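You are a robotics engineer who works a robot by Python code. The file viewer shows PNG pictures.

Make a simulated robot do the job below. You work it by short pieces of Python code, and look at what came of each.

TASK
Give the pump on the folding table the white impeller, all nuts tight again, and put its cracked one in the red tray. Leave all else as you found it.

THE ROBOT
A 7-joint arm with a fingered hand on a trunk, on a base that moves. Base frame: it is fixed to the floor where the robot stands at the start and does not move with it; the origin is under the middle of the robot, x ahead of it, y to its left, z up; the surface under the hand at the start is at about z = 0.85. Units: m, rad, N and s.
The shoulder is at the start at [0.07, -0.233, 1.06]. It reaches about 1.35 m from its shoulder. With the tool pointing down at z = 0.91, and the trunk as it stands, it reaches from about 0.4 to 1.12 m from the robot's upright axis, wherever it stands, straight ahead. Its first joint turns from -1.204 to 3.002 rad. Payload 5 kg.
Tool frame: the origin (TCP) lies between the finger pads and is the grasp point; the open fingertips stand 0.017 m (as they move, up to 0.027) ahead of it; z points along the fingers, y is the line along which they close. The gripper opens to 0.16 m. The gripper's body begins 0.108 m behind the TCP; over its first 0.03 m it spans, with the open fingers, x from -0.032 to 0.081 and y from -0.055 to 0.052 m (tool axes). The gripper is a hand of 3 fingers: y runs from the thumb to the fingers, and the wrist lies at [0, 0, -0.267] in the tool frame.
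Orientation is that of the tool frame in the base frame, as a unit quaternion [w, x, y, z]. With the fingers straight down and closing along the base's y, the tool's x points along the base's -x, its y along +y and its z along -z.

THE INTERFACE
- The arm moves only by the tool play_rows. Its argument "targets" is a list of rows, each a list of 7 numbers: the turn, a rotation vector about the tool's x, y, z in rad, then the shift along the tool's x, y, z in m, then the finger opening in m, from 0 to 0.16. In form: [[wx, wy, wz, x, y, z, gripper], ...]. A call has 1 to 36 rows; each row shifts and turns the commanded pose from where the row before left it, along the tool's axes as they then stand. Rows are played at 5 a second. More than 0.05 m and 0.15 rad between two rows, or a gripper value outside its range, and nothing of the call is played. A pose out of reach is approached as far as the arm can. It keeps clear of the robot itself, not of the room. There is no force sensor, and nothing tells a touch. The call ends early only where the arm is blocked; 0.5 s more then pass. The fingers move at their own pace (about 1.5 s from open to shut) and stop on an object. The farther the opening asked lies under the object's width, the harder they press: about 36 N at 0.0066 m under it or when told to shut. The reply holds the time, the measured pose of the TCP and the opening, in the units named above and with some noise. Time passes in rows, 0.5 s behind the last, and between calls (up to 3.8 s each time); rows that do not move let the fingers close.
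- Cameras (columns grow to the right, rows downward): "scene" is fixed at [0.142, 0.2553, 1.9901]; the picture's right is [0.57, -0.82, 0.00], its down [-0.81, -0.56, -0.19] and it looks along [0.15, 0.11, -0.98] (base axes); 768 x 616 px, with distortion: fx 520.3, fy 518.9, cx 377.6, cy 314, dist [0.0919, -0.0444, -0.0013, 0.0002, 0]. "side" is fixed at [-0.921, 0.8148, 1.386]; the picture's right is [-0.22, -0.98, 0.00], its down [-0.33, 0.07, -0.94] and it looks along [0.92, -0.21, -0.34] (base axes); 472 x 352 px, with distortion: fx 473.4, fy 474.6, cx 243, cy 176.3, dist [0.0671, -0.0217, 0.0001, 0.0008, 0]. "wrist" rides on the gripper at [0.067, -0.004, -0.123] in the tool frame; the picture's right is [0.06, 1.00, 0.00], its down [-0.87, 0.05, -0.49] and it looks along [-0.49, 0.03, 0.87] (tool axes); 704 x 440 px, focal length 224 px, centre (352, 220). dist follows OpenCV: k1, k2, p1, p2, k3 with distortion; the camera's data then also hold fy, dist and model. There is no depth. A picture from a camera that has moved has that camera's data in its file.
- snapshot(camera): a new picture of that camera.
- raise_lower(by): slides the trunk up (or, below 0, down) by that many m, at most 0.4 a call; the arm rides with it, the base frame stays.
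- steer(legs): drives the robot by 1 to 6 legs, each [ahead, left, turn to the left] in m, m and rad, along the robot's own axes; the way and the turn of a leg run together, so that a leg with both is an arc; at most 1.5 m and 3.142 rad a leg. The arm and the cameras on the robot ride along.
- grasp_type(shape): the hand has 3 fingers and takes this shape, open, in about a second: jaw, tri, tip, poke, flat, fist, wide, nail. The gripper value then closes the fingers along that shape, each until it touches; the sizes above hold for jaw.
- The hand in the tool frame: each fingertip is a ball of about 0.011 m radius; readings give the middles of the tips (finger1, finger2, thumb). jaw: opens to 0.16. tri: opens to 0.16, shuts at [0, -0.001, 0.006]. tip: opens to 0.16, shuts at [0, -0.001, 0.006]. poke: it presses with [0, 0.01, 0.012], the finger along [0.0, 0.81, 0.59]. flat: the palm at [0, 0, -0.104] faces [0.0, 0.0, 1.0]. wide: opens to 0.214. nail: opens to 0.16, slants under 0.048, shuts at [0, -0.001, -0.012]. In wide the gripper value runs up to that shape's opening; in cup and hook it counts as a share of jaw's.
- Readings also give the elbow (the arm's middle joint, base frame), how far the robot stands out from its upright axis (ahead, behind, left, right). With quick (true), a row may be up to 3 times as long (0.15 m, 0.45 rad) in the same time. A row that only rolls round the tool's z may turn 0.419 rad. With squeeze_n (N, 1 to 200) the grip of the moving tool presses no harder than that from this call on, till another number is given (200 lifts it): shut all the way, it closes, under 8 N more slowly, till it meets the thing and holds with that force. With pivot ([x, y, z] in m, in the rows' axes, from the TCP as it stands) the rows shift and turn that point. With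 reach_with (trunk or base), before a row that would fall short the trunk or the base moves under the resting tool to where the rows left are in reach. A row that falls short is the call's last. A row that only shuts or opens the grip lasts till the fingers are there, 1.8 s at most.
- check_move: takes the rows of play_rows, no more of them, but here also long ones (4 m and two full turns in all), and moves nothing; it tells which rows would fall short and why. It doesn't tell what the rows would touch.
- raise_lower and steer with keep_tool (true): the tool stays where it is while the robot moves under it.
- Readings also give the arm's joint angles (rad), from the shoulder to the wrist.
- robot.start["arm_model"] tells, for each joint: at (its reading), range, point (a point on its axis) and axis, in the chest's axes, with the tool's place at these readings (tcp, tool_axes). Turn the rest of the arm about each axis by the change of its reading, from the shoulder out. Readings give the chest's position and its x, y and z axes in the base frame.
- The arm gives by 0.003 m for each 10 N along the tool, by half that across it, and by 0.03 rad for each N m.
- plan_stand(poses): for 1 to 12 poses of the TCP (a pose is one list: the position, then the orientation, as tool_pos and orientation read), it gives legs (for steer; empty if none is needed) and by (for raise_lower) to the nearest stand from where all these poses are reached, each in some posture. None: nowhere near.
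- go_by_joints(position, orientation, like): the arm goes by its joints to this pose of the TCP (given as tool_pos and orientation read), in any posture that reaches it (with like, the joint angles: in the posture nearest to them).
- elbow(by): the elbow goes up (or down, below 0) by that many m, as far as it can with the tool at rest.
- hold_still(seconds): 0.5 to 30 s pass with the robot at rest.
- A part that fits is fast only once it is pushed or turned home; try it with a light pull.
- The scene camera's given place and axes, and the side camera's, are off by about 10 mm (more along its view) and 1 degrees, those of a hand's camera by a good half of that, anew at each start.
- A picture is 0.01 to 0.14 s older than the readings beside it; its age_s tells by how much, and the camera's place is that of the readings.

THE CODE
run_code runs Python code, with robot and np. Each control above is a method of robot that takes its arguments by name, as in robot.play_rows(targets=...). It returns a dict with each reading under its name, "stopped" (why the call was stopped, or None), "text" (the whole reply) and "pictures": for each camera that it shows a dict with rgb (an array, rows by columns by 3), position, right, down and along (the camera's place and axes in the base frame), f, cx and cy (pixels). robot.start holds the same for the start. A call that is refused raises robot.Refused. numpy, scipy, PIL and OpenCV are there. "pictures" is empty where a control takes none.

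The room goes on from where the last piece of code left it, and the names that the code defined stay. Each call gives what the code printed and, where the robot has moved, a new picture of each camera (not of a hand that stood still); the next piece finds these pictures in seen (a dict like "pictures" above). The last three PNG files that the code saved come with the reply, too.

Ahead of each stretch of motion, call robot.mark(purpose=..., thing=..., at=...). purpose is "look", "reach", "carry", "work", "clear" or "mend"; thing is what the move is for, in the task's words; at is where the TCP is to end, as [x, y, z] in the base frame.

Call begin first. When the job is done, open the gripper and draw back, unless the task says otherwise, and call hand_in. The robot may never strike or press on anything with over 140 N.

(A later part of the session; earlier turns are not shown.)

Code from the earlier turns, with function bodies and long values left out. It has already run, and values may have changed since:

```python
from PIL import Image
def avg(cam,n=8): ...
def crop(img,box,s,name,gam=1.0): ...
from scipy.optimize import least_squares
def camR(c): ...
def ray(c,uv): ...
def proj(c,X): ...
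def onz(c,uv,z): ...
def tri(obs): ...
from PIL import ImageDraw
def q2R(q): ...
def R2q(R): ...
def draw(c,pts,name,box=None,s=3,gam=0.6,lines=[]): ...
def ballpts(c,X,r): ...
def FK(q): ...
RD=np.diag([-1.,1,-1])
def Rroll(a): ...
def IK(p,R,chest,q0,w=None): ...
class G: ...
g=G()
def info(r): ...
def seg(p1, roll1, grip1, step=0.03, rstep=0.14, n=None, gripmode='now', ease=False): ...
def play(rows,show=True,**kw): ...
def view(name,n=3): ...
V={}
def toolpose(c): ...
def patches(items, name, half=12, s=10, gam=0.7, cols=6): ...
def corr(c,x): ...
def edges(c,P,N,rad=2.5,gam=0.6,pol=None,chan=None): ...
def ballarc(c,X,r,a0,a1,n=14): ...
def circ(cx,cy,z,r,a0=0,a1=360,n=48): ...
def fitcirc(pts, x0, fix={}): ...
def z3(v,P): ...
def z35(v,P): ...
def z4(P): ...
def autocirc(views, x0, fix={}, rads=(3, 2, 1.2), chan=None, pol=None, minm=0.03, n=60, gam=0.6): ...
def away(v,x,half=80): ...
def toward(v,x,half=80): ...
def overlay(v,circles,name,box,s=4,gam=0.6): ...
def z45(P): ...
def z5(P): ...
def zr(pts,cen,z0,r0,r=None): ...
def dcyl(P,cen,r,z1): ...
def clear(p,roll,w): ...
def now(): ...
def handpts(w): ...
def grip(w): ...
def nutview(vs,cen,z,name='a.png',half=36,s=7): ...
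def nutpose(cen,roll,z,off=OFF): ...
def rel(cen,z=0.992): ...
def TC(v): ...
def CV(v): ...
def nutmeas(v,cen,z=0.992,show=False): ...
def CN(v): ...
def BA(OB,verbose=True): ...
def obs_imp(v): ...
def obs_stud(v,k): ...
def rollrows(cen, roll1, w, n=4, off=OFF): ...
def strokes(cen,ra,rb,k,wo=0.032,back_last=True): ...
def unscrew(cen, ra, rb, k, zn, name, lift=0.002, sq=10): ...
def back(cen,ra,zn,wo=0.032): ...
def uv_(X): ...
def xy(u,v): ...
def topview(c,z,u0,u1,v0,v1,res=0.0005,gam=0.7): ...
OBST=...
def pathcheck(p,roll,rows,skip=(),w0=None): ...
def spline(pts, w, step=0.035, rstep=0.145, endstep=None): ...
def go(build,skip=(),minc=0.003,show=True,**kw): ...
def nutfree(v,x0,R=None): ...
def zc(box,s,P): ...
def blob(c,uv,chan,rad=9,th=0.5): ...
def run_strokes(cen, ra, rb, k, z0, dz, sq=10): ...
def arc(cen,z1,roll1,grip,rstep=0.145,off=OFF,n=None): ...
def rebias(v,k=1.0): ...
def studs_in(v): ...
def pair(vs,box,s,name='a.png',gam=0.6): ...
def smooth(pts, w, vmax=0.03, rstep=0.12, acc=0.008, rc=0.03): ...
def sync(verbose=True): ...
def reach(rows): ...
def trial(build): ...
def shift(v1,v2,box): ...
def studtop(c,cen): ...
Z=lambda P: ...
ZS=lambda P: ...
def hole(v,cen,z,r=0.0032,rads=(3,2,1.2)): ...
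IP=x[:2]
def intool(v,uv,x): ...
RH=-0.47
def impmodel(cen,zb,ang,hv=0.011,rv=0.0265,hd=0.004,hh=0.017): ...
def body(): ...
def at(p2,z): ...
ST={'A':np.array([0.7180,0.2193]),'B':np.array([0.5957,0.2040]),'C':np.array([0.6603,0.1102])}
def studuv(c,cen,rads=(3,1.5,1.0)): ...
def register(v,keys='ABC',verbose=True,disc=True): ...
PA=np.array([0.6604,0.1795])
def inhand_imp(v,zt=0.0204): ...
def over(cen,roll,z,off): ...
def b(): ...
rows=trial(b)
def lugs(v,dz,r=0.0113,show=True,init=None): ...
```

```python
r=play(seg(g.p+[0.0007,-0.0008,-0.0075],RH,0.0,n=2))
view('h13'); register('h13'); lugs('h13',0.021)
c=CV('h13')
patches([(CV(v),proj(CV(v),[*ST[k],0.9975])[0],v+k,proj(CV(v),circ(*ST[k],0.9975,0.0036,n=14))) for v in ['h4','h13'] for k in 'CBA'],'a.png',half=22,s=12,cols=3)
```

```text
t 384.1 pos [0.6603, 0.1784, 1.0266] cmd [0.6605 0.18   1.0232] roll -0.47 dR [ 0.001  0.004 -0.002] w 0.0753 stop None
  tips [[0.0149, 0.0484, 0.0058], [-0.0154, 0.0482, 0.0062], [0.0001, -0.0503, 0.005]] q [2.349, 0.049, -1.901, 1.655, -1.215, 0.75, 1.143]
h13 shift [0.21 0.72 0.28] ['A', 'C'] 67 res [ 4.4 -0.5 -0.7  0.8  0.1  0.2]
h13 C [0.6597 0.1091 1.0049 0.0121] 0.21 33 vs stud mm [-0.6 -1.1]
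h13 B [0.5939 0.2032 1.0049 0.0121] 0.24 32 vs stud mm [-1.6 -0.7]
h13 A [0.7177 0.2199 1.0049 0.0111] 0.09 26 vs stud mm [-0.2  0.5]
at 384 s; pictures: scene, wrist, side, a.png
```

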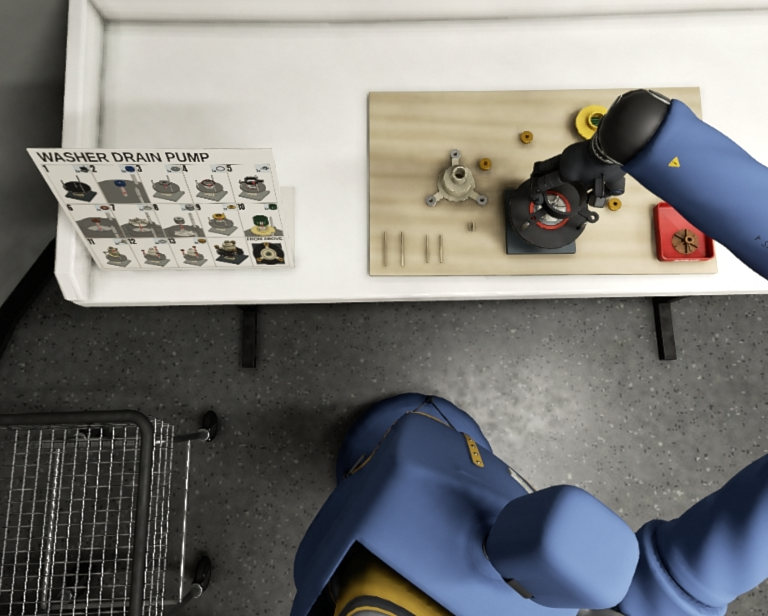

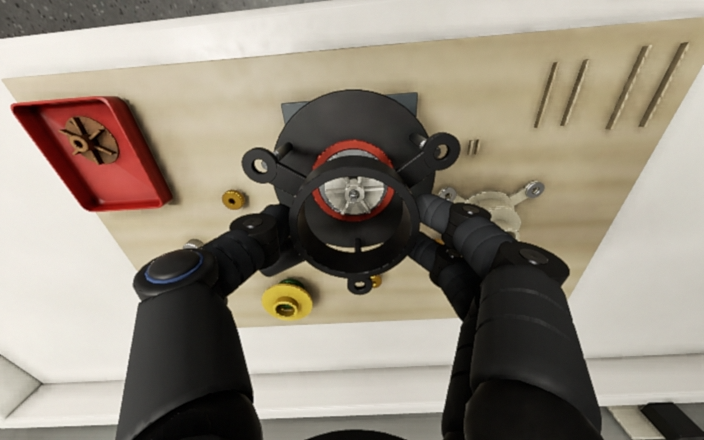

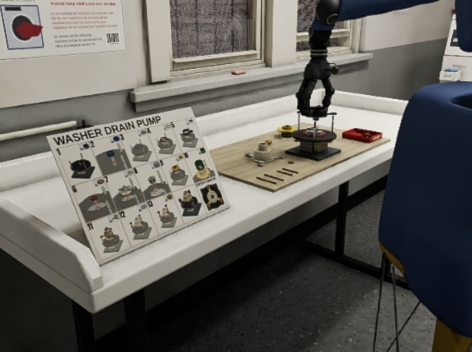

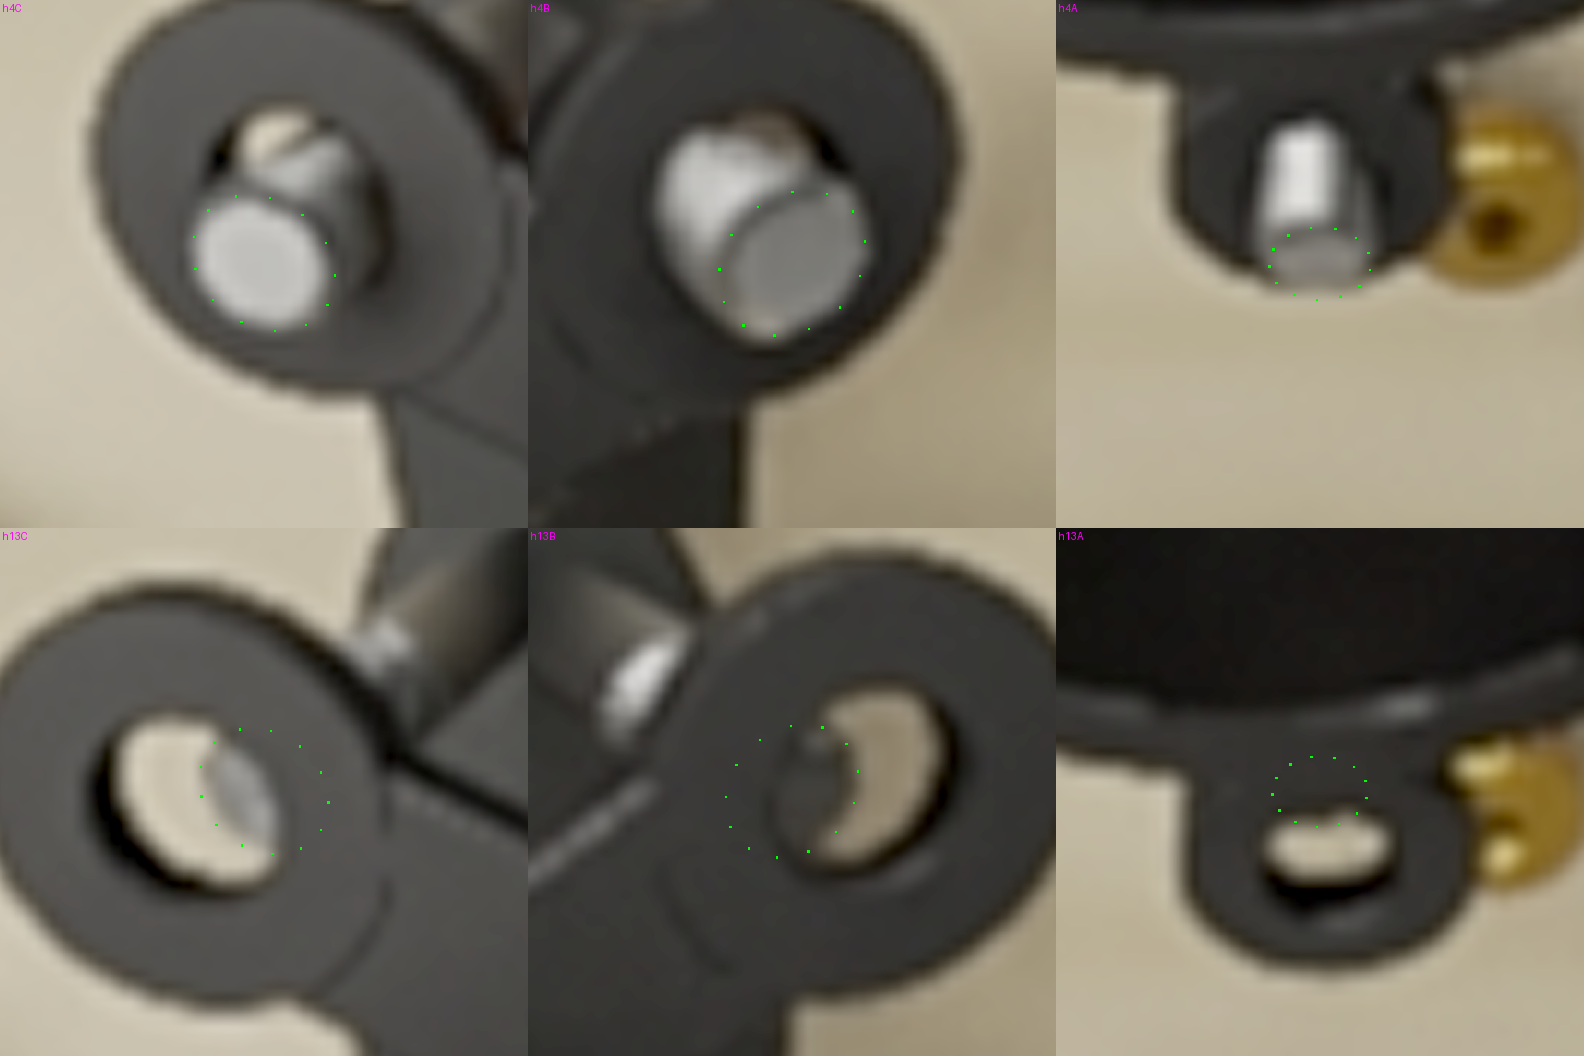

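```python
def holefit(v,ztop,t=0.003,r=0.0053,show=True):
    c=CV(v); S=np.array([ST[k] for k in 'CBA']); 
    def cen(x):
        cs,sn=np.cos(x[2]),np.sin(x[2]); return PA+x[:2]+(S-PA)@np.array([[cs,sn],[-sn,cs]])
    x=np.array([-0.001,-0.0005,0,ztop,t,r])
    for rad in (2.5,1.5,1.2):
        obs=[]
        for i,q in enumerate(cen(x)):
            a=np.degrees(np.arctan2(q[1]-c['position'][1],q[0]-c['position'][0]))
            for lvl,(a0,a1) in ((0,(a+115,a+245)),(1,(a-65,a+65))):
                if lvl==0 and i<2:
                    arcs=[(a+105,a+125),(a+235,a+255)]
                else: arcs=[(a0,a1)]
                for b0,b1 in arcs:
                    z=x[3]-lvl*x[4]; m=max(3,int((b1-b0)/9)); P=proj(c,circ(*q,z,x[5],b0,b1,m)); T=proj(c,circ(*q,z,x[5],b0+.5,b1+.5,m))-P
                    N=np.c_[T[:,1],-T[:,0]]; N/=np.linalg.norm(N,axis=1)[:,None]; N*=np.sign(((P-proj(c,[*q,z]))*N).sum(1))[:,None]
                    E,mm=edges(c,P,N,rad,gam=1.0,pol=-1)
                    obs+=[(i,lvl,e) for e in E[mm>0.04]]
        def f(x):
            Q=cen(x); return np.r_[[(np.linalg.norm(onz(c,e,x[3]-lvl*x[4])[:2]-Q[i])-x[5])*1000 for i,lvl,e in obs]]
        s=least_squares(f,x,x_scale=[1e-3,1e-3,1e-2,1e-3,1e-3,1e-3],loss='soft_l1',f_scale=0.2); x=s.x
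    print(v,'dx,dy mm',(x[:2]*1000).round(2),'rot',x[2].round(4),'ztop,t,r',x[3:].round(4),'rms',np.sqrt(np.mean(s.fun**2)).round(2),len(obs))
    return x,cen(x)
x,Q=holefit('h13',1.0062)
c=CV('h13')
patches([(c,proj(c,[*Q[i],x[3]])[0],k,np.vstack([proj(c,circ(*Q[i],x[3],x[5],n=24)),proj(c,circ(*Q[i],x[3]-x[4],x[5],n=24)),proj(c,circ(*ST[k],0.9975,0.0036,n=10))])) for i,k in enumerate('CBA')],'a.png',half=20,s=14,cols=3)
holefit('h12',1.0135); holefit('h5',1.0138)
```

```text
h13 dx,dy mm [-1.89 -1.16] rot 0.0062 ztop,t,r [1.0077 0.0042 0.0049] rms 0.26 65
h12 dx,dy mm [-2.63  0.11] rot 0.0049 ztop,t,r [1.0153 0.0034 0.0048] rms 0.22 68
h5 dx,dy mm [-0.54 -0.41] rot 0.0036 ztop,t,r [1.0145 0.0035 0.0048] rms 0.13 68
at 384 s; pictures: a.png
```

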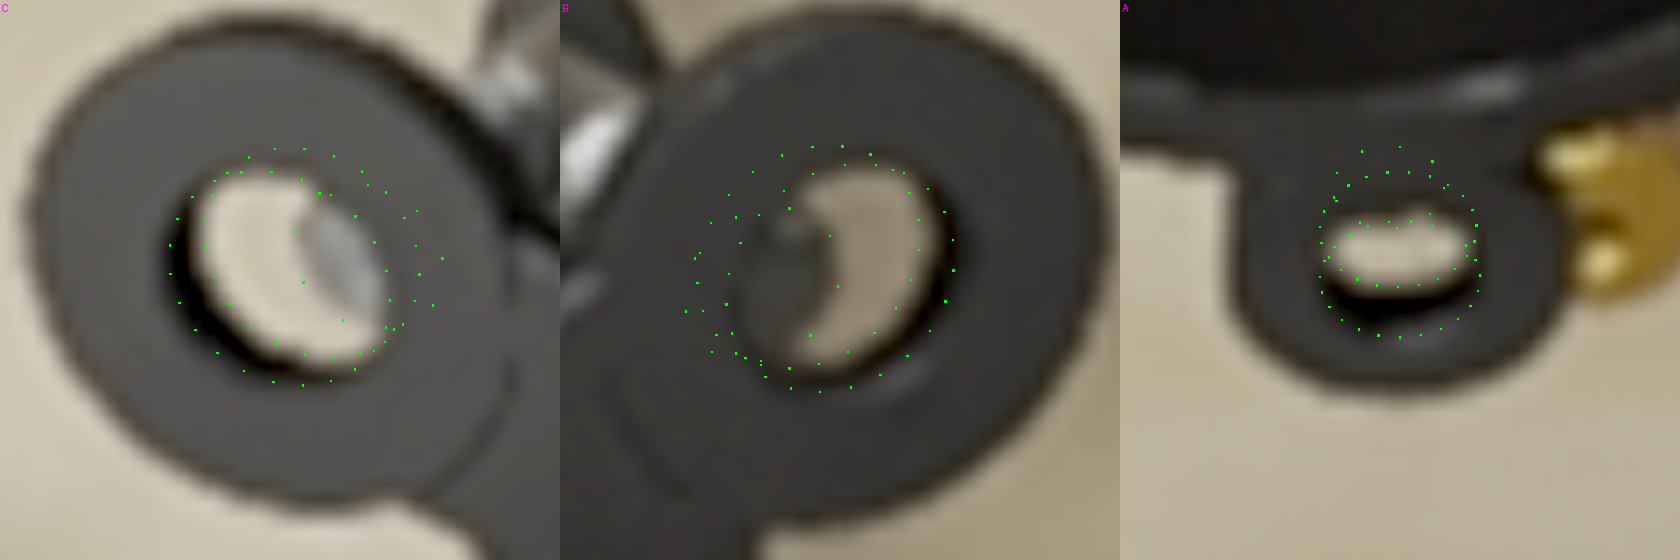

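```python
RH2=RH+0.005
r=play(seg(g.p+[0.0017,0.0010,-0.0042],RH2,0.0,n=2))
view('h14'); register('h14',keys='')
x,Q=holefit('h14',1.0035)
c=CV('h14')
patches([(c,proj(c,[*Q[i],x[3]])[0],k,np.vstack([proj(c,circ(*Q[i],x[3],x[5],n=24)),proj(c,circ(*ST[k],0.9975,0.0036,n=10))])) for i,k in enumerate('CBA')],'a.png',half=20,s=14,cols=3)
```

```text
t 384.9 pos [0.6608, 0.1795, 1.0214] cmd [0.6622 0.181  1.019 ] roll -0.465 dR [-0.     0.002  0.003] w 0.0753 stop None
  tips [[0.0149, 0.0484, 0.0058], [-0.0154, 0.0482, 0.0062], [0.0001, -0.0503, 0.005]] q [2.351, 0.044, -1.911, 1.655, -1.199, 0.75, 1.15]
h14 shift [0.25 0.3  0.12] [] 65 res [-0.2 -0.2]
h14 dx,dy mm [-0.85 -0.13] rot 0.0035 ztop,t,r [1.0026 0.0043 0.0051] rms 0.29 63
at 385 s; pictures: scene, wrist, side, a.png
```

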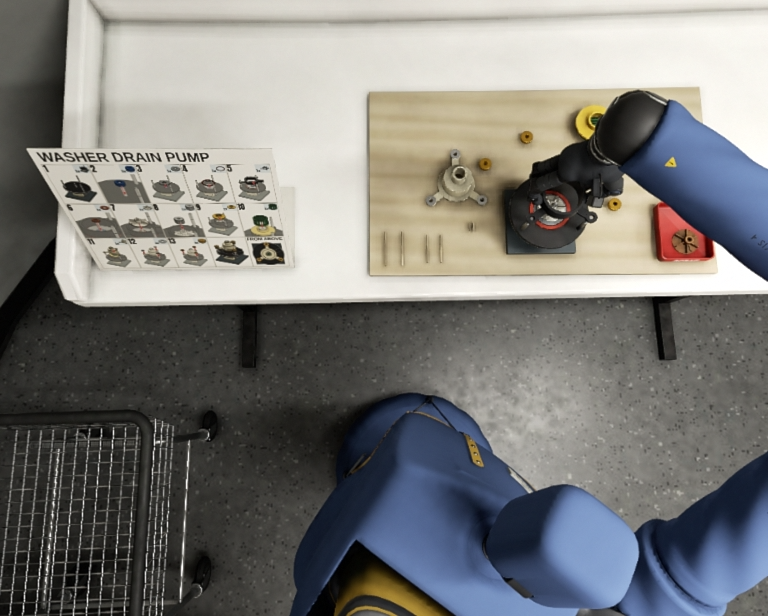

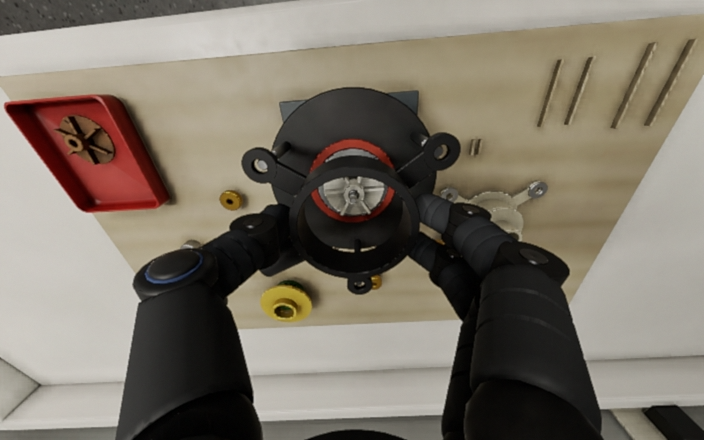

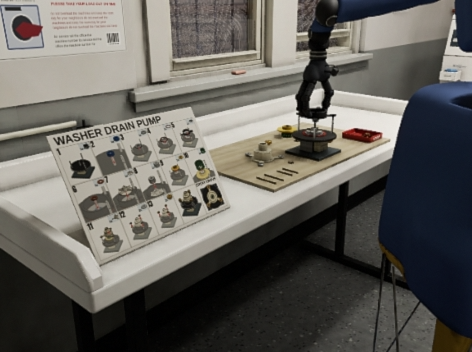

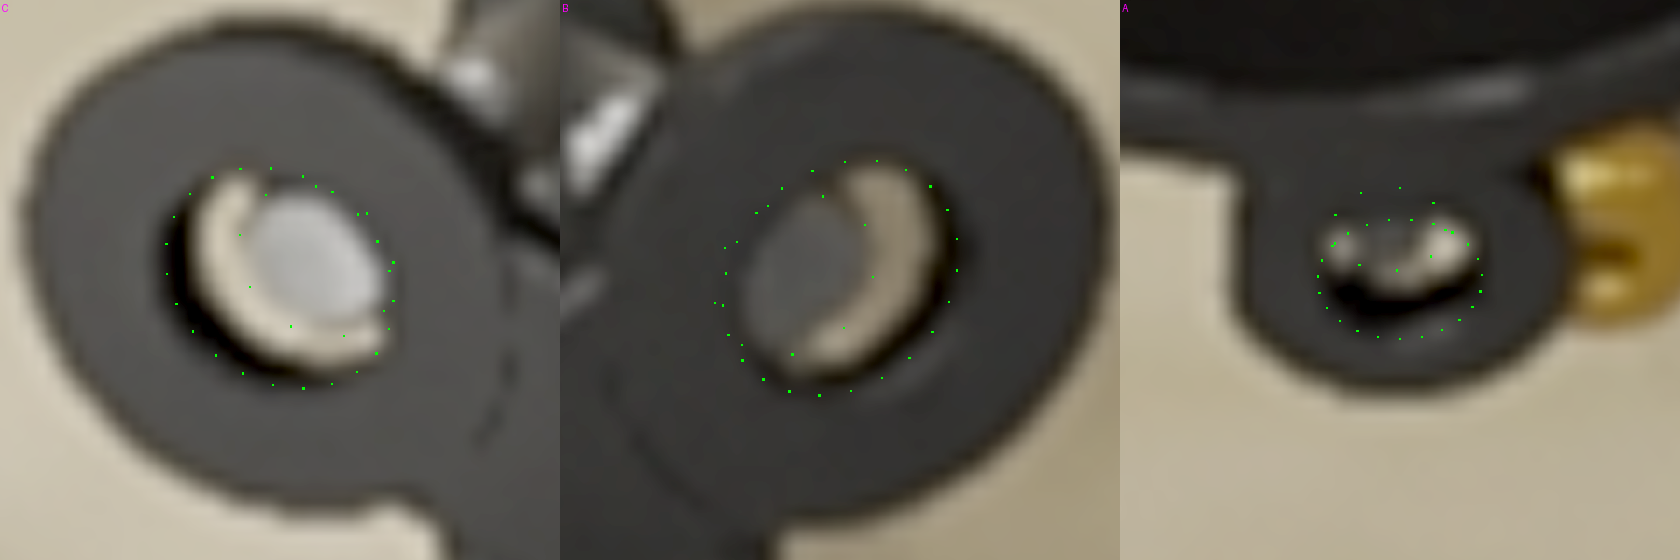

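```python
r=play(seg(g.p+[0.0005,0.0001,-0.002],RH2,0.0,n=1)+seg(g.p+[0,0,-0.010],RH2,0.0,n=4))
view('h15'); register('h15')
print(shift('h14','h15',(290,155,420,185)))
pair(['h4','h15'],(200,60,500,320),3,'a.png')
```

```text
t 386.2 pos [0.6614, 0.1807, 1.0094] cmd [0.6627 0.1811 1.007 ] roll -0.465 dR [ 0.001  0.004 -0.001] w 0.0753 stop None
  tips [[0.0149, 0.0484, 0.0058], [-0.0154, 0.0482, 0.0062], [0.0001, -0.0503, 0.005]] q [2.337, 0.044, -1.911, 1.662, -1.194, 0.733, 1.162]
h15 shift [ 0.36 -0.2   0.56] ['B', 'C'] 55 res [ 0.1 -0.9 -0.1  2.1 -0.   0.3]
(array([-0.03, -0.42]), 0.93)
at 386 s; pictures: scene, wrist, side, a.png
```

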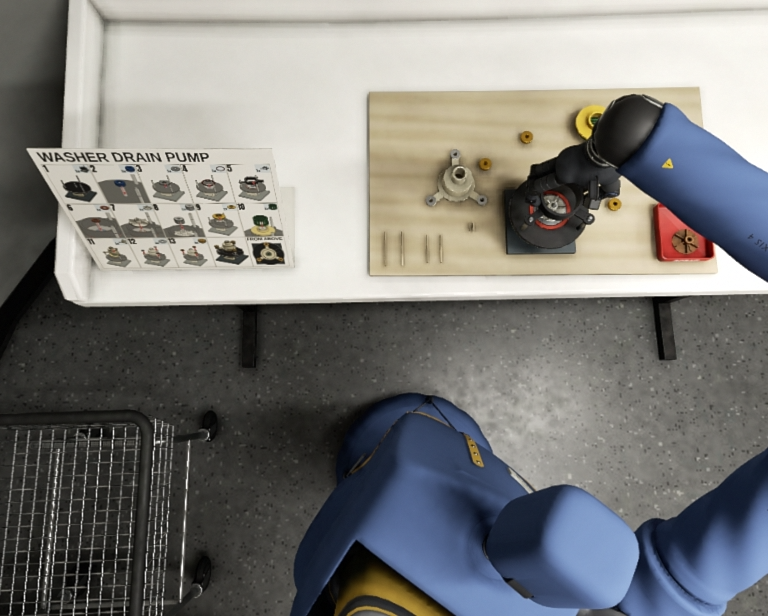

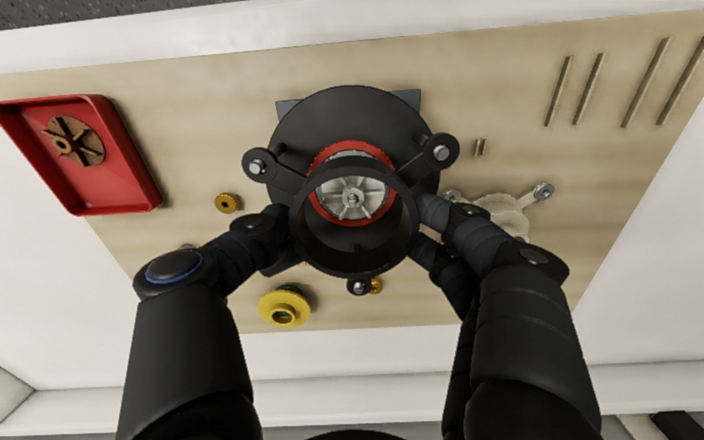

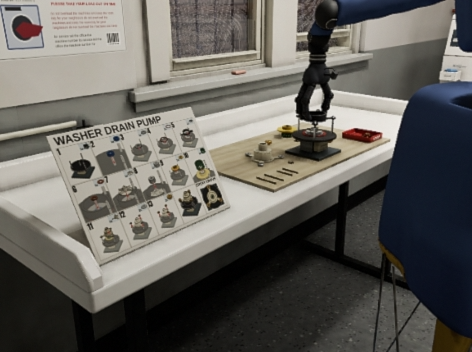

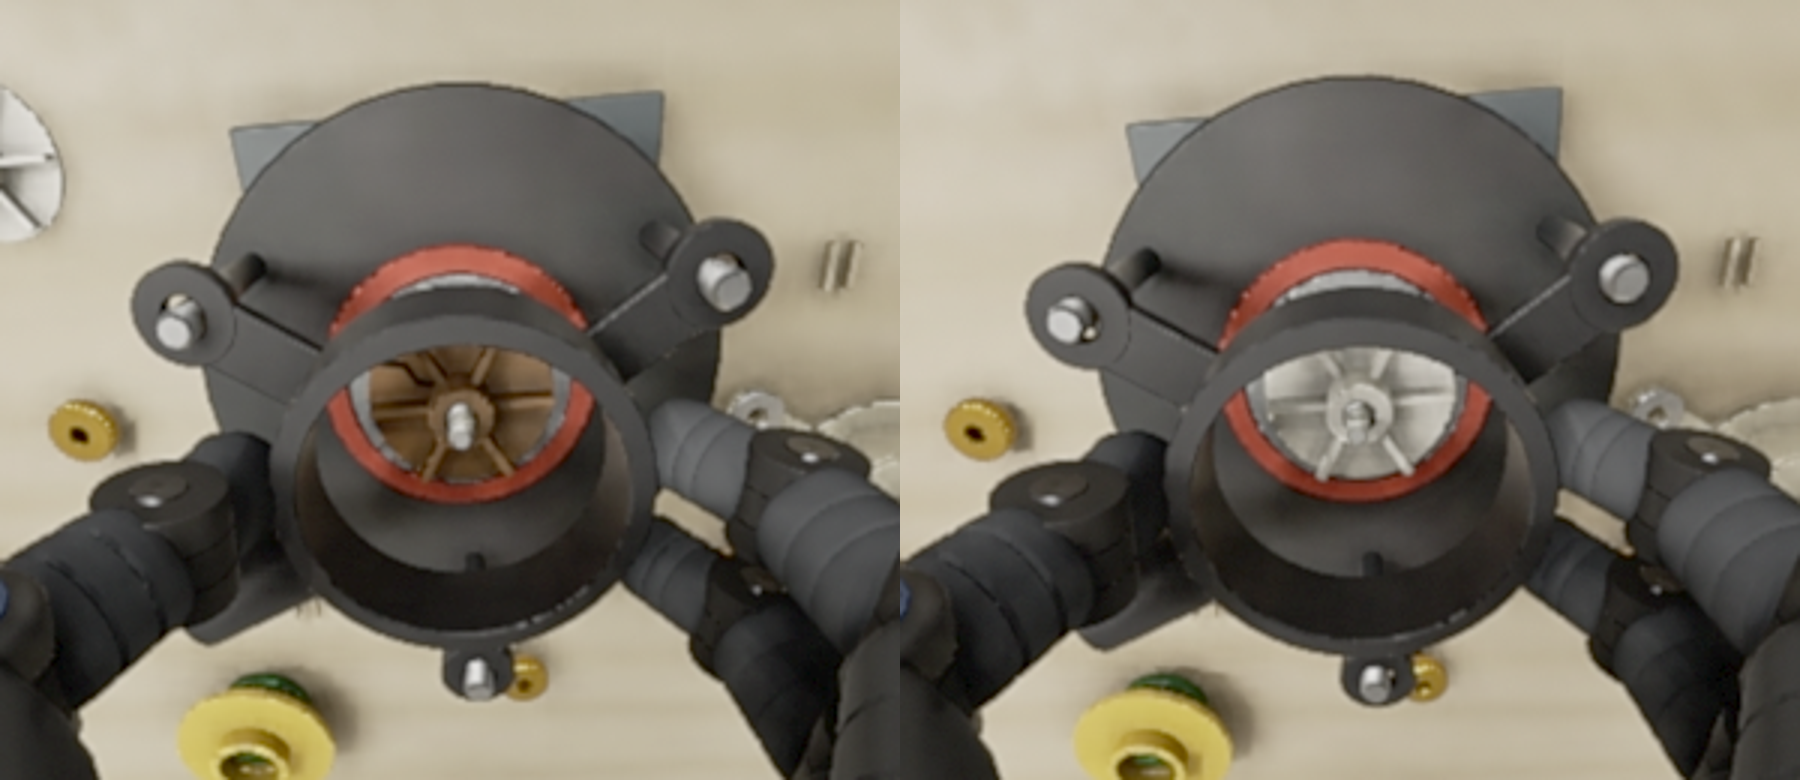

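```python
d=Rroll(RH2)@[0,-0.0006,0]
r=play(seg(g.p+d+[0,0,-0.004],RH2,0.0,n=1)+seg(g.p+[0,0,-0.036],RH2,0.0,n=6)+seg(g.p+[0,0,-0.004],RH2,0.0,n=2))
view('h16'); register('h16')
print(shift('h15','h16',(290,155,420,185)))
pair(['h2','h16'],(200,60,500,360),3,'a.png')
```

```text
t 388.7 pos [0.6624, 0.1808, 0.9651] cmd [0.6629 0.1806 0.963 ] roll -0.465 dR [0.001 0.004 0.001] w 0.0753 stop None
  tips [[0.0149, 0.0484, 0.0058], [-0.0154, 0.0482, 0.0062], [0.0001, -0.0503, 0.005]] q [2.286, 0.045, -1.923, 1.7, -1.161, 0.667, 1.199]
h16 shift [ 0.11  0.13 -0.01] ['B', 'C'] 73 res [-0.1 -0.2 -0.   0.3  0.2 -0.4]
(array([-7.63,  0.92]), 0.658)
at 389 s; pictures: scene, wrist, side, a.png
```

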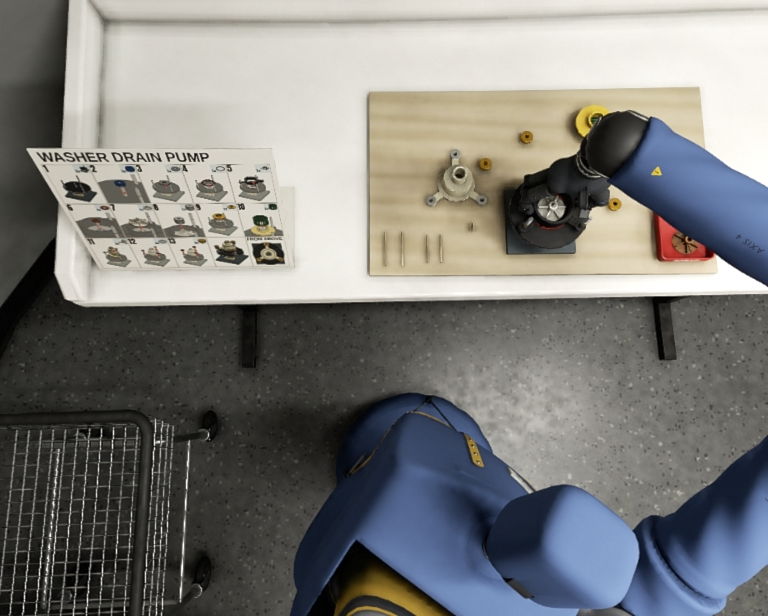

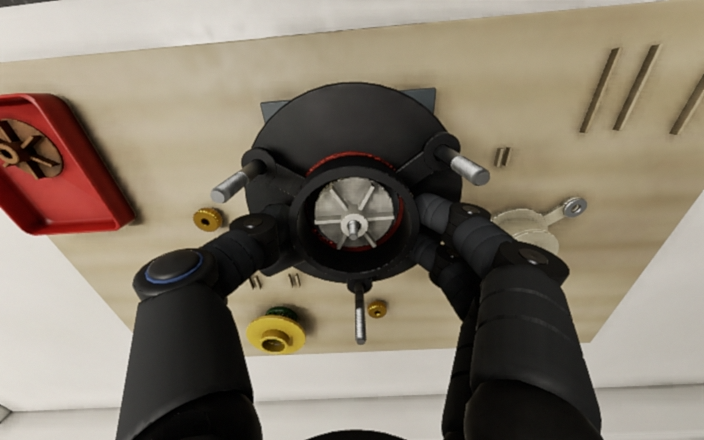

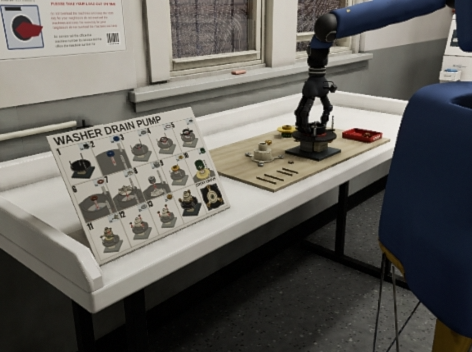

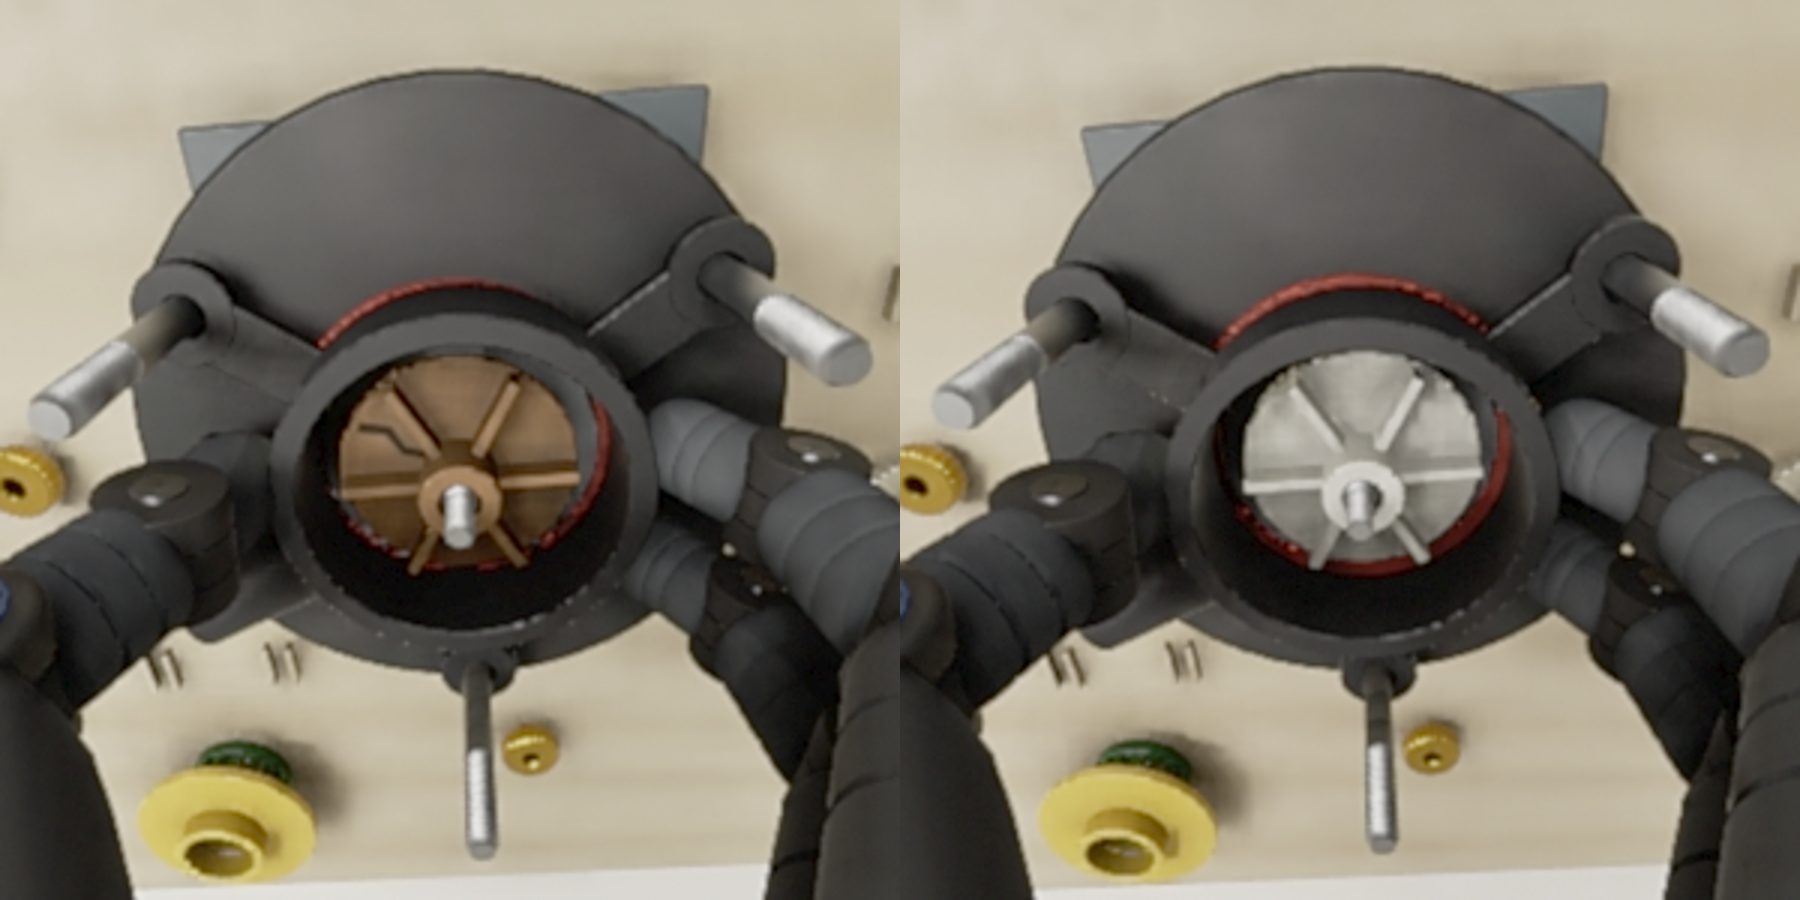

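```python
r=play(seg(g.p+[-0.0003,-0.0002,-0.0042],RH2,0.0,n=2))
view('h17'); register('h17')
pair(['h2','h17'],(200,60,500,360),3,'a.png')
```

```text
t 389.3 pos [0.6621, 0.1802, 0.9617] cmd [0.6626 0.1804 0.9588] roll -0.465 dR [-0.     0.002  0.003] w 0.075 stop None
  tips [[0.0149, 0.0484, 0.0058], [-0.0154, 0.0482, 0.0062], [0.0001, -0.0503, 0.005]] q [2.281, 0.045, -1.923, 1.705, -1.157, 0.66, 1.203]
h17 shift [0.23 0.25 0.64] ['B', 'C'] 75 res [ 0.2  1.2 -0.1 -0.6  0.2  0.3]
at 389 s; pictures: scene, wrist, side, a.png
```

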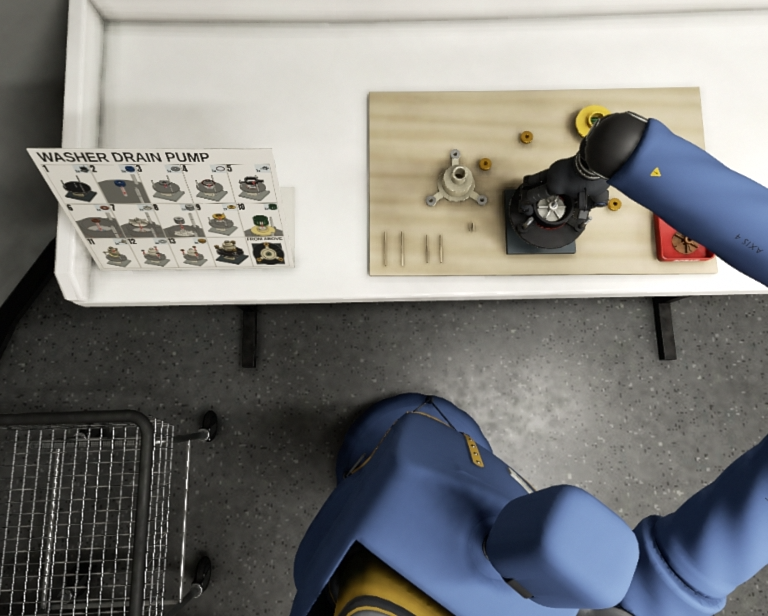

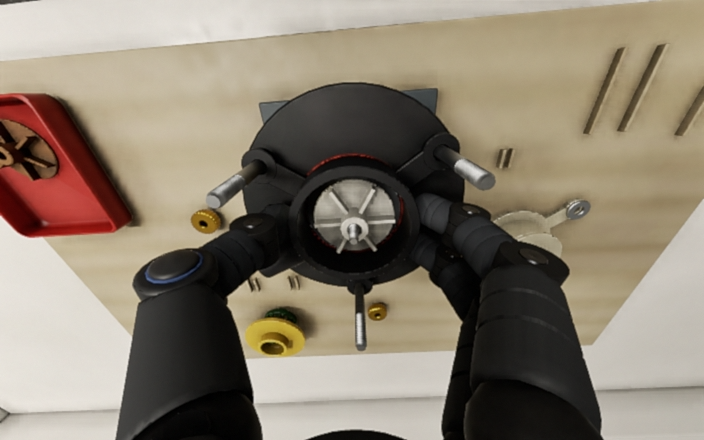

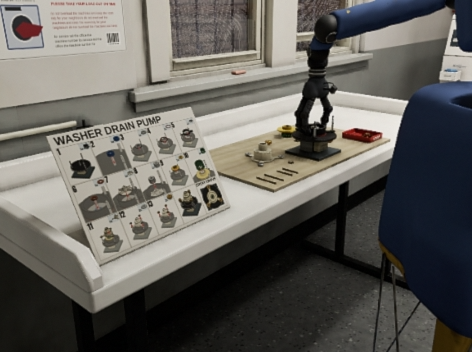

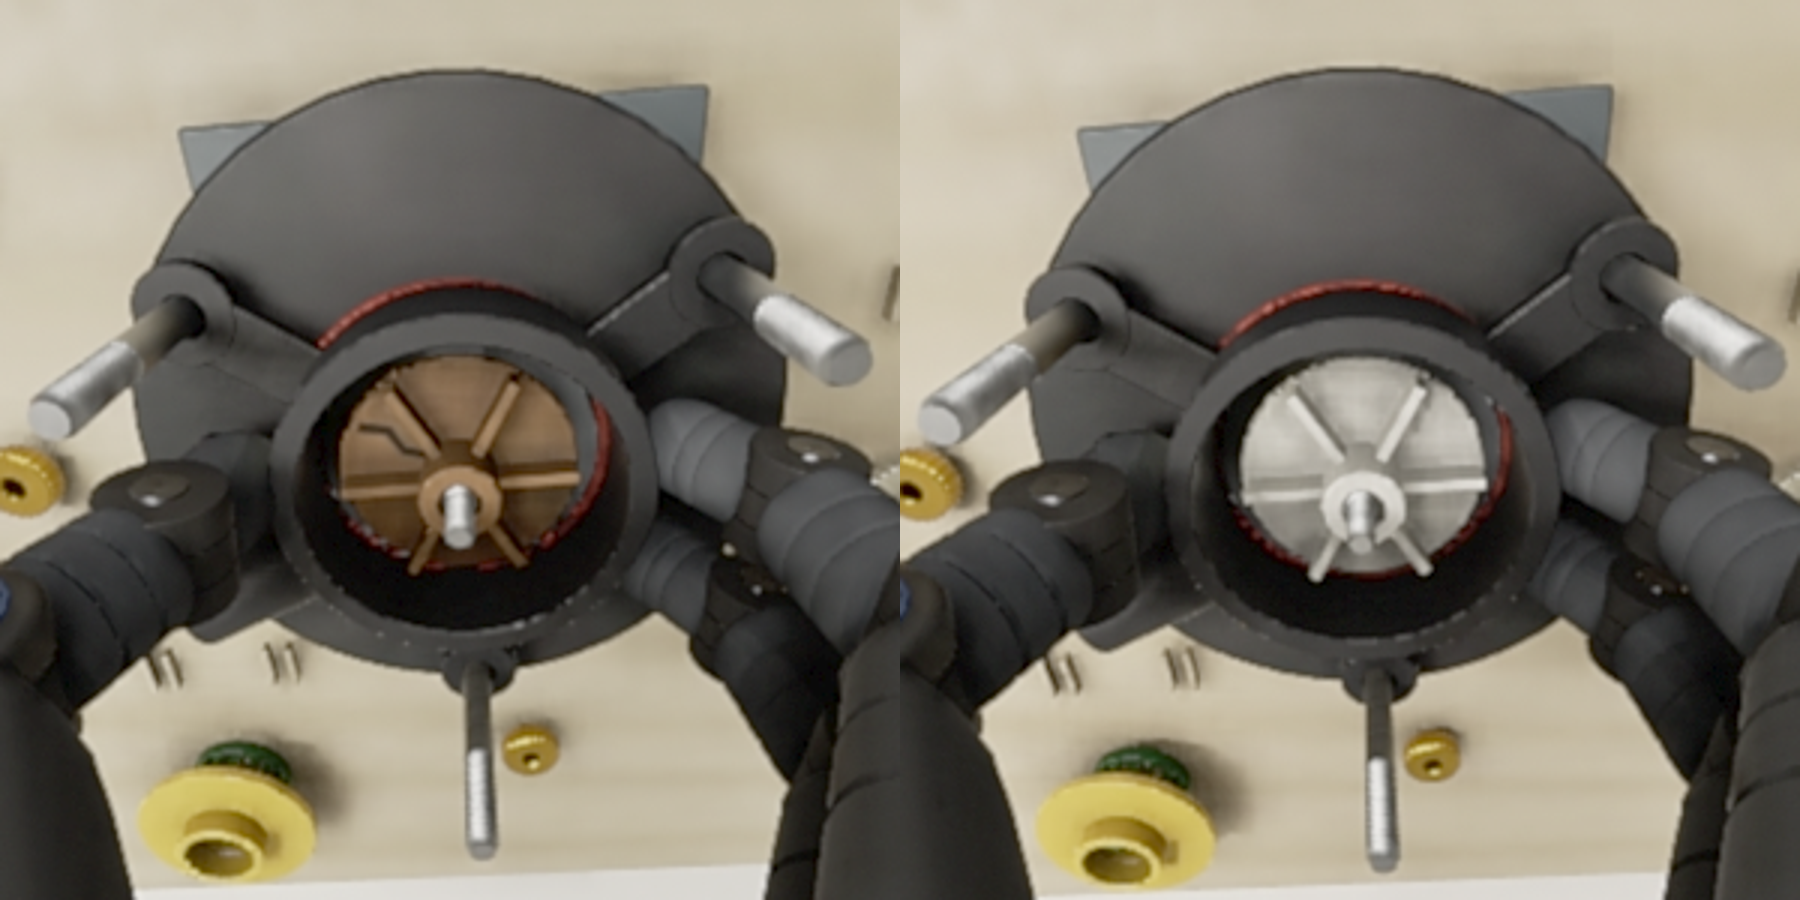

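```python
def rollof(R):
    M=RD.T@R; return np.arctan2(M[1,0],M[0,0])
for v in ['i%d'%i for i in range(14)]:
    p,R=TC(v); rd=V[v]['read']; print(v,round(rd['t'],1),p.round(4),round(rollof(R),2),rd['gripper_width'],rd['shape'])
def grid(vs,box,s,name,cols=4,gam=0.6):
    W,H=int((box[2]-box[0])*s),int((box[3]-box[1])*s); out=Image.new('RGB',(W*cols,H*((len(vs)+cols-1)//cols)))
    for i,v in enumerate(vs):
        im=Image.fromarray((255*(V[v]['rgb']/255.)**gam).astype(np.uint8)).crop(box).resize((W,H),Image.BICUBIC); ImageDraw.Draw(im).text((3,3),v,fill=(255,0,255)); out.paste(im,((i%cols)*W,(i//cols)*H))
    out.save(name)
grid(['i%d'%i for i in range(14)],(270,150,440,310),2.3,'a.png',cols=5)
```

```text
i0 286.3 [0.6587 0.1784 1.0166] 1.2 0.0374 tri
i1 287.6 [0.66   0.1775 0.9847] 1.2 0.0313 tri
i2 290.3 [0.6624 0.178  0.9841] -0.52 0.0165 tri
i3 293.1 [0.6575 0.1801 0.9848] 1.83 0.0186 tri
i4 297.3 [0.657  0.1792 0.9848] 1.21 0.0296 tri
i5 306.2 [0.6598 0.1792 0.9862] 1.21 0.0295 tri
i6 310.5 [0.659  0.181  0.9876] 1.83 0.0135 tri
i7 311.4 [0.6592 0.1803 0.9919] 1.84 0.0131 tri
i8 315.5 [0.6593 0.178  0.9886] 0.51 0.0287 tri
i9 318.9 [0.6616 0.1814 0.9923] -2.6 0.0166 tri
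i10 319.9 [0.6612 0.1818 1.0101] -2.59 0.0166 tri
i11 322.9 [0.9006 0.0339 0.8905] -2.2 0.0166 tri
i12 323.9 [0.9001 0.0341 0.8816] -2.2 0.0166 tri
i13 325.1 [0.9001 0.0339 0.8813] -2.2 0.0312 tri
at 389 s; pictures: a.png
```

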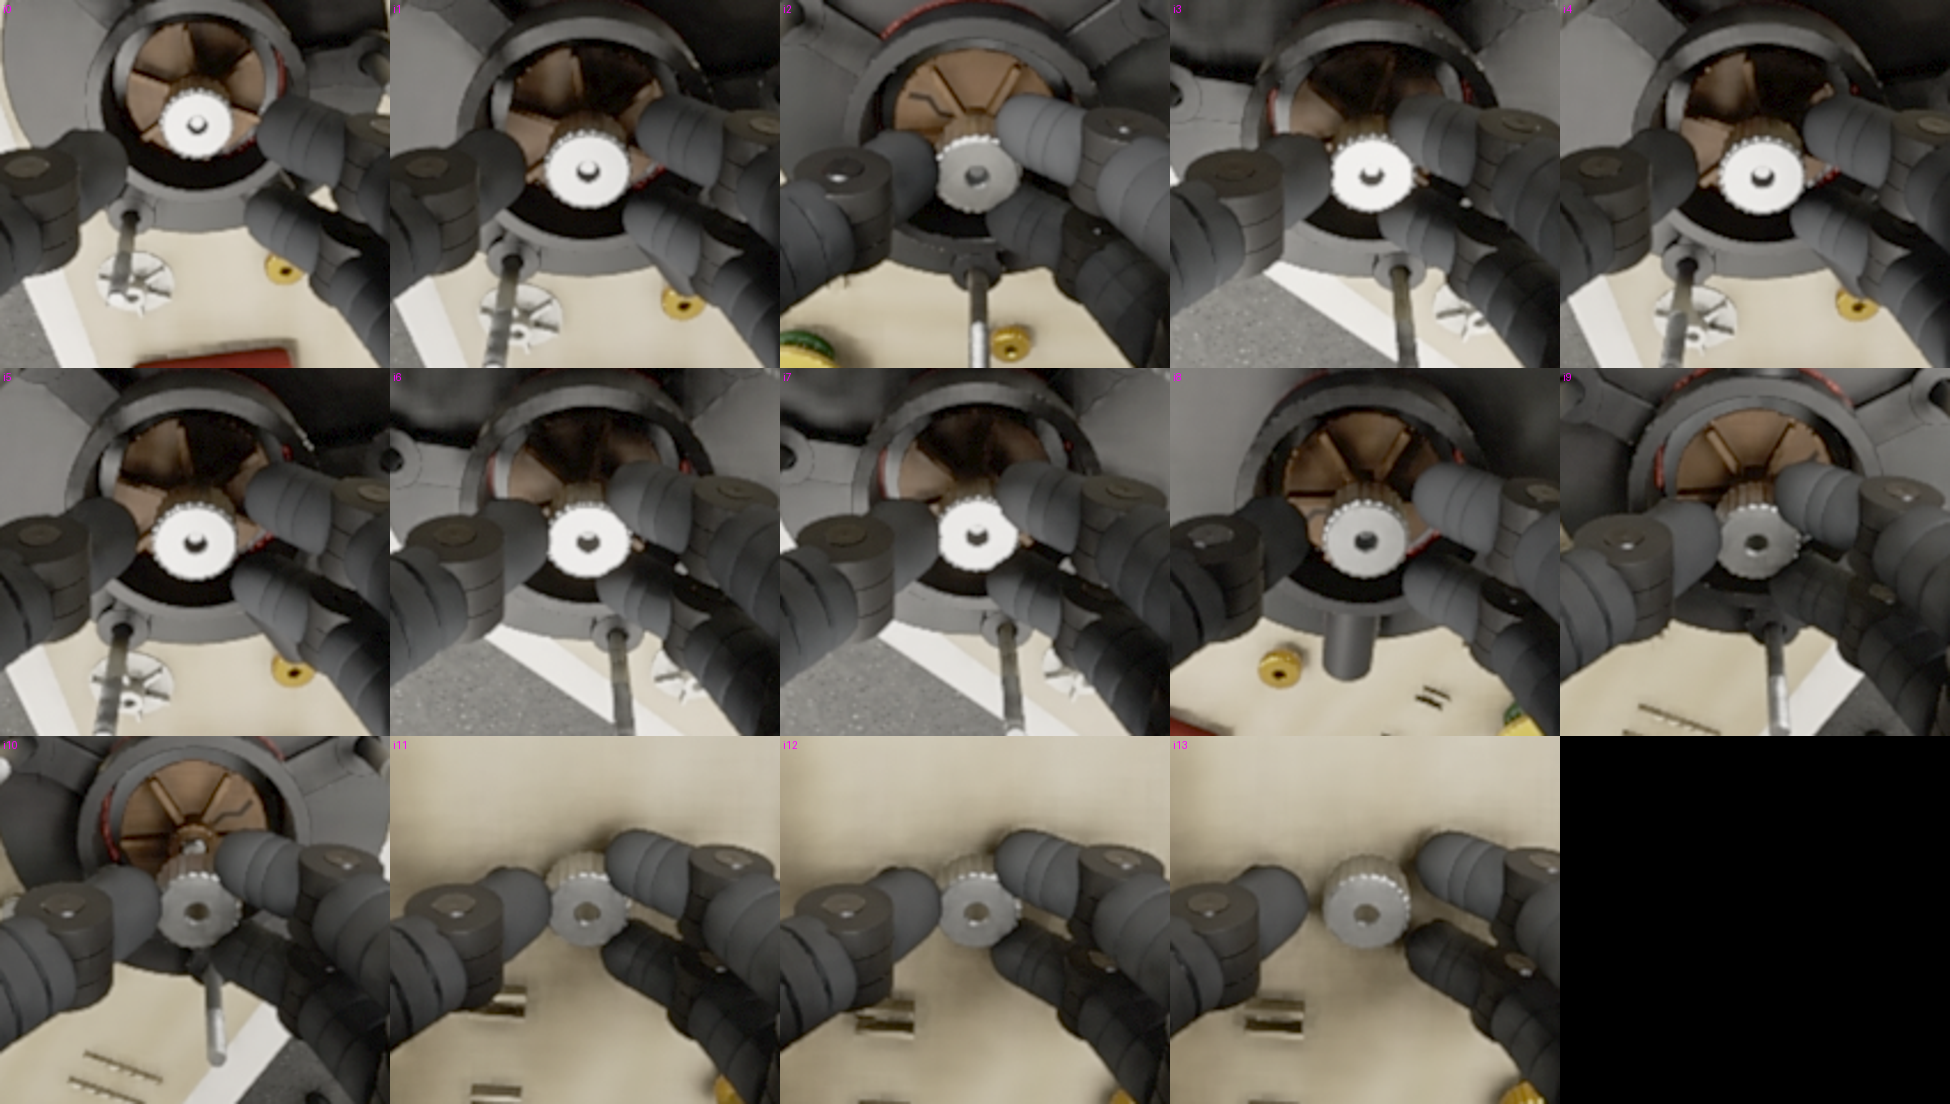

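```python
robot.mark(purpose='clear',thing='pump housing',at=[float(PA[0]),float(PA[1]),1.03])
OBST['hous']=(np.array(PA),0.041,0.965); OBST.pop('gasket',None)
r=play(grip(0.092))
view('h18')
g.b=np.array([0.0,0.0,0.002])
robot.mark(purpose='reach',thing='impeller nut',at=[float(IP[0]),float(IP[1]),0.882])
def b():
    p0=g.p.copy()
    rows=smooth([(p0+[0,0,0.075],RH2),(at((PA+IP)/2,1.04),-1.3),(nutpose(IP,-2.2,0.96),-2.2),(nutpose(IP,-2.2,0.902),-2.2)],0.092,vmax=0.035,rstep=0.14,acc=0.009)
    n=len(rows)
    for i,row in enumerate(rows): row[6]=float(np.interp(i,[5,12],[0.092,0.034]))
    g.grip=0.034
    return rows
rows=trial(b); print(len(rows),reach(rows),pathcheck(g.p,g.roll,rows,skip=('hous',)),pathcheck(g.p,g.roll,rows))
print(np.round(rows,3)[:8])
pair(['h1','h18'],(200,60,500,360),3,'a.png')
```

```text
t 390.5 pos [0.6626, 0.1809, 0.9604] cmd [0.6626 0.1804 0.9588] roll -0.465 dR [-0.     0.002  0.003] w 0.0913 stop None
  tips [[0.0154, 0.0555, 0.0066], [-0.0153, 0.0555, 0.0059], [0.0001, -0.0579, 0.0048]] q [2.279, 0.045, -1.923, 1.705, -1.157, 0.658, 1.204]
19 (True, 'every row is in reach\nfingertips at the last pose, as now bent (base frame): [[0.863, -0.012, 0.896], [0.845, 0.013, 0.896], [0.947, 0.067, 0.897]]') (np.float64(0.0108), 'disc', 0) (np.float64(0.0061), 'hous', 1)
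[[ 0.     0.     0.     0.     0.    -0.006  0.092]
 [ 0.     0.    -0.    -0.    -0.    -0.014  0.092]
 [ 0.     0.    -0.021 -0.002 -0.003 -0.022  0.092]
 [ 0.     0.    -0.109 -0.009 -0.016 -0.023  0.092]
 [ 0.     0.    -0.132 -0.009 -0.02  -0.008  0.092]
 [ 0.     0.    -0.132 -0.006 -0.021 -0.003  0.092]
 [ 0.     0.    -0.132 -0.003 -0.022 -0.     0.084]
 [ 0.     0.    -0.132 -0.    -0.022  0.001  0.075]]
at 391 s; pictures: scene, wrist, side, a.png
```

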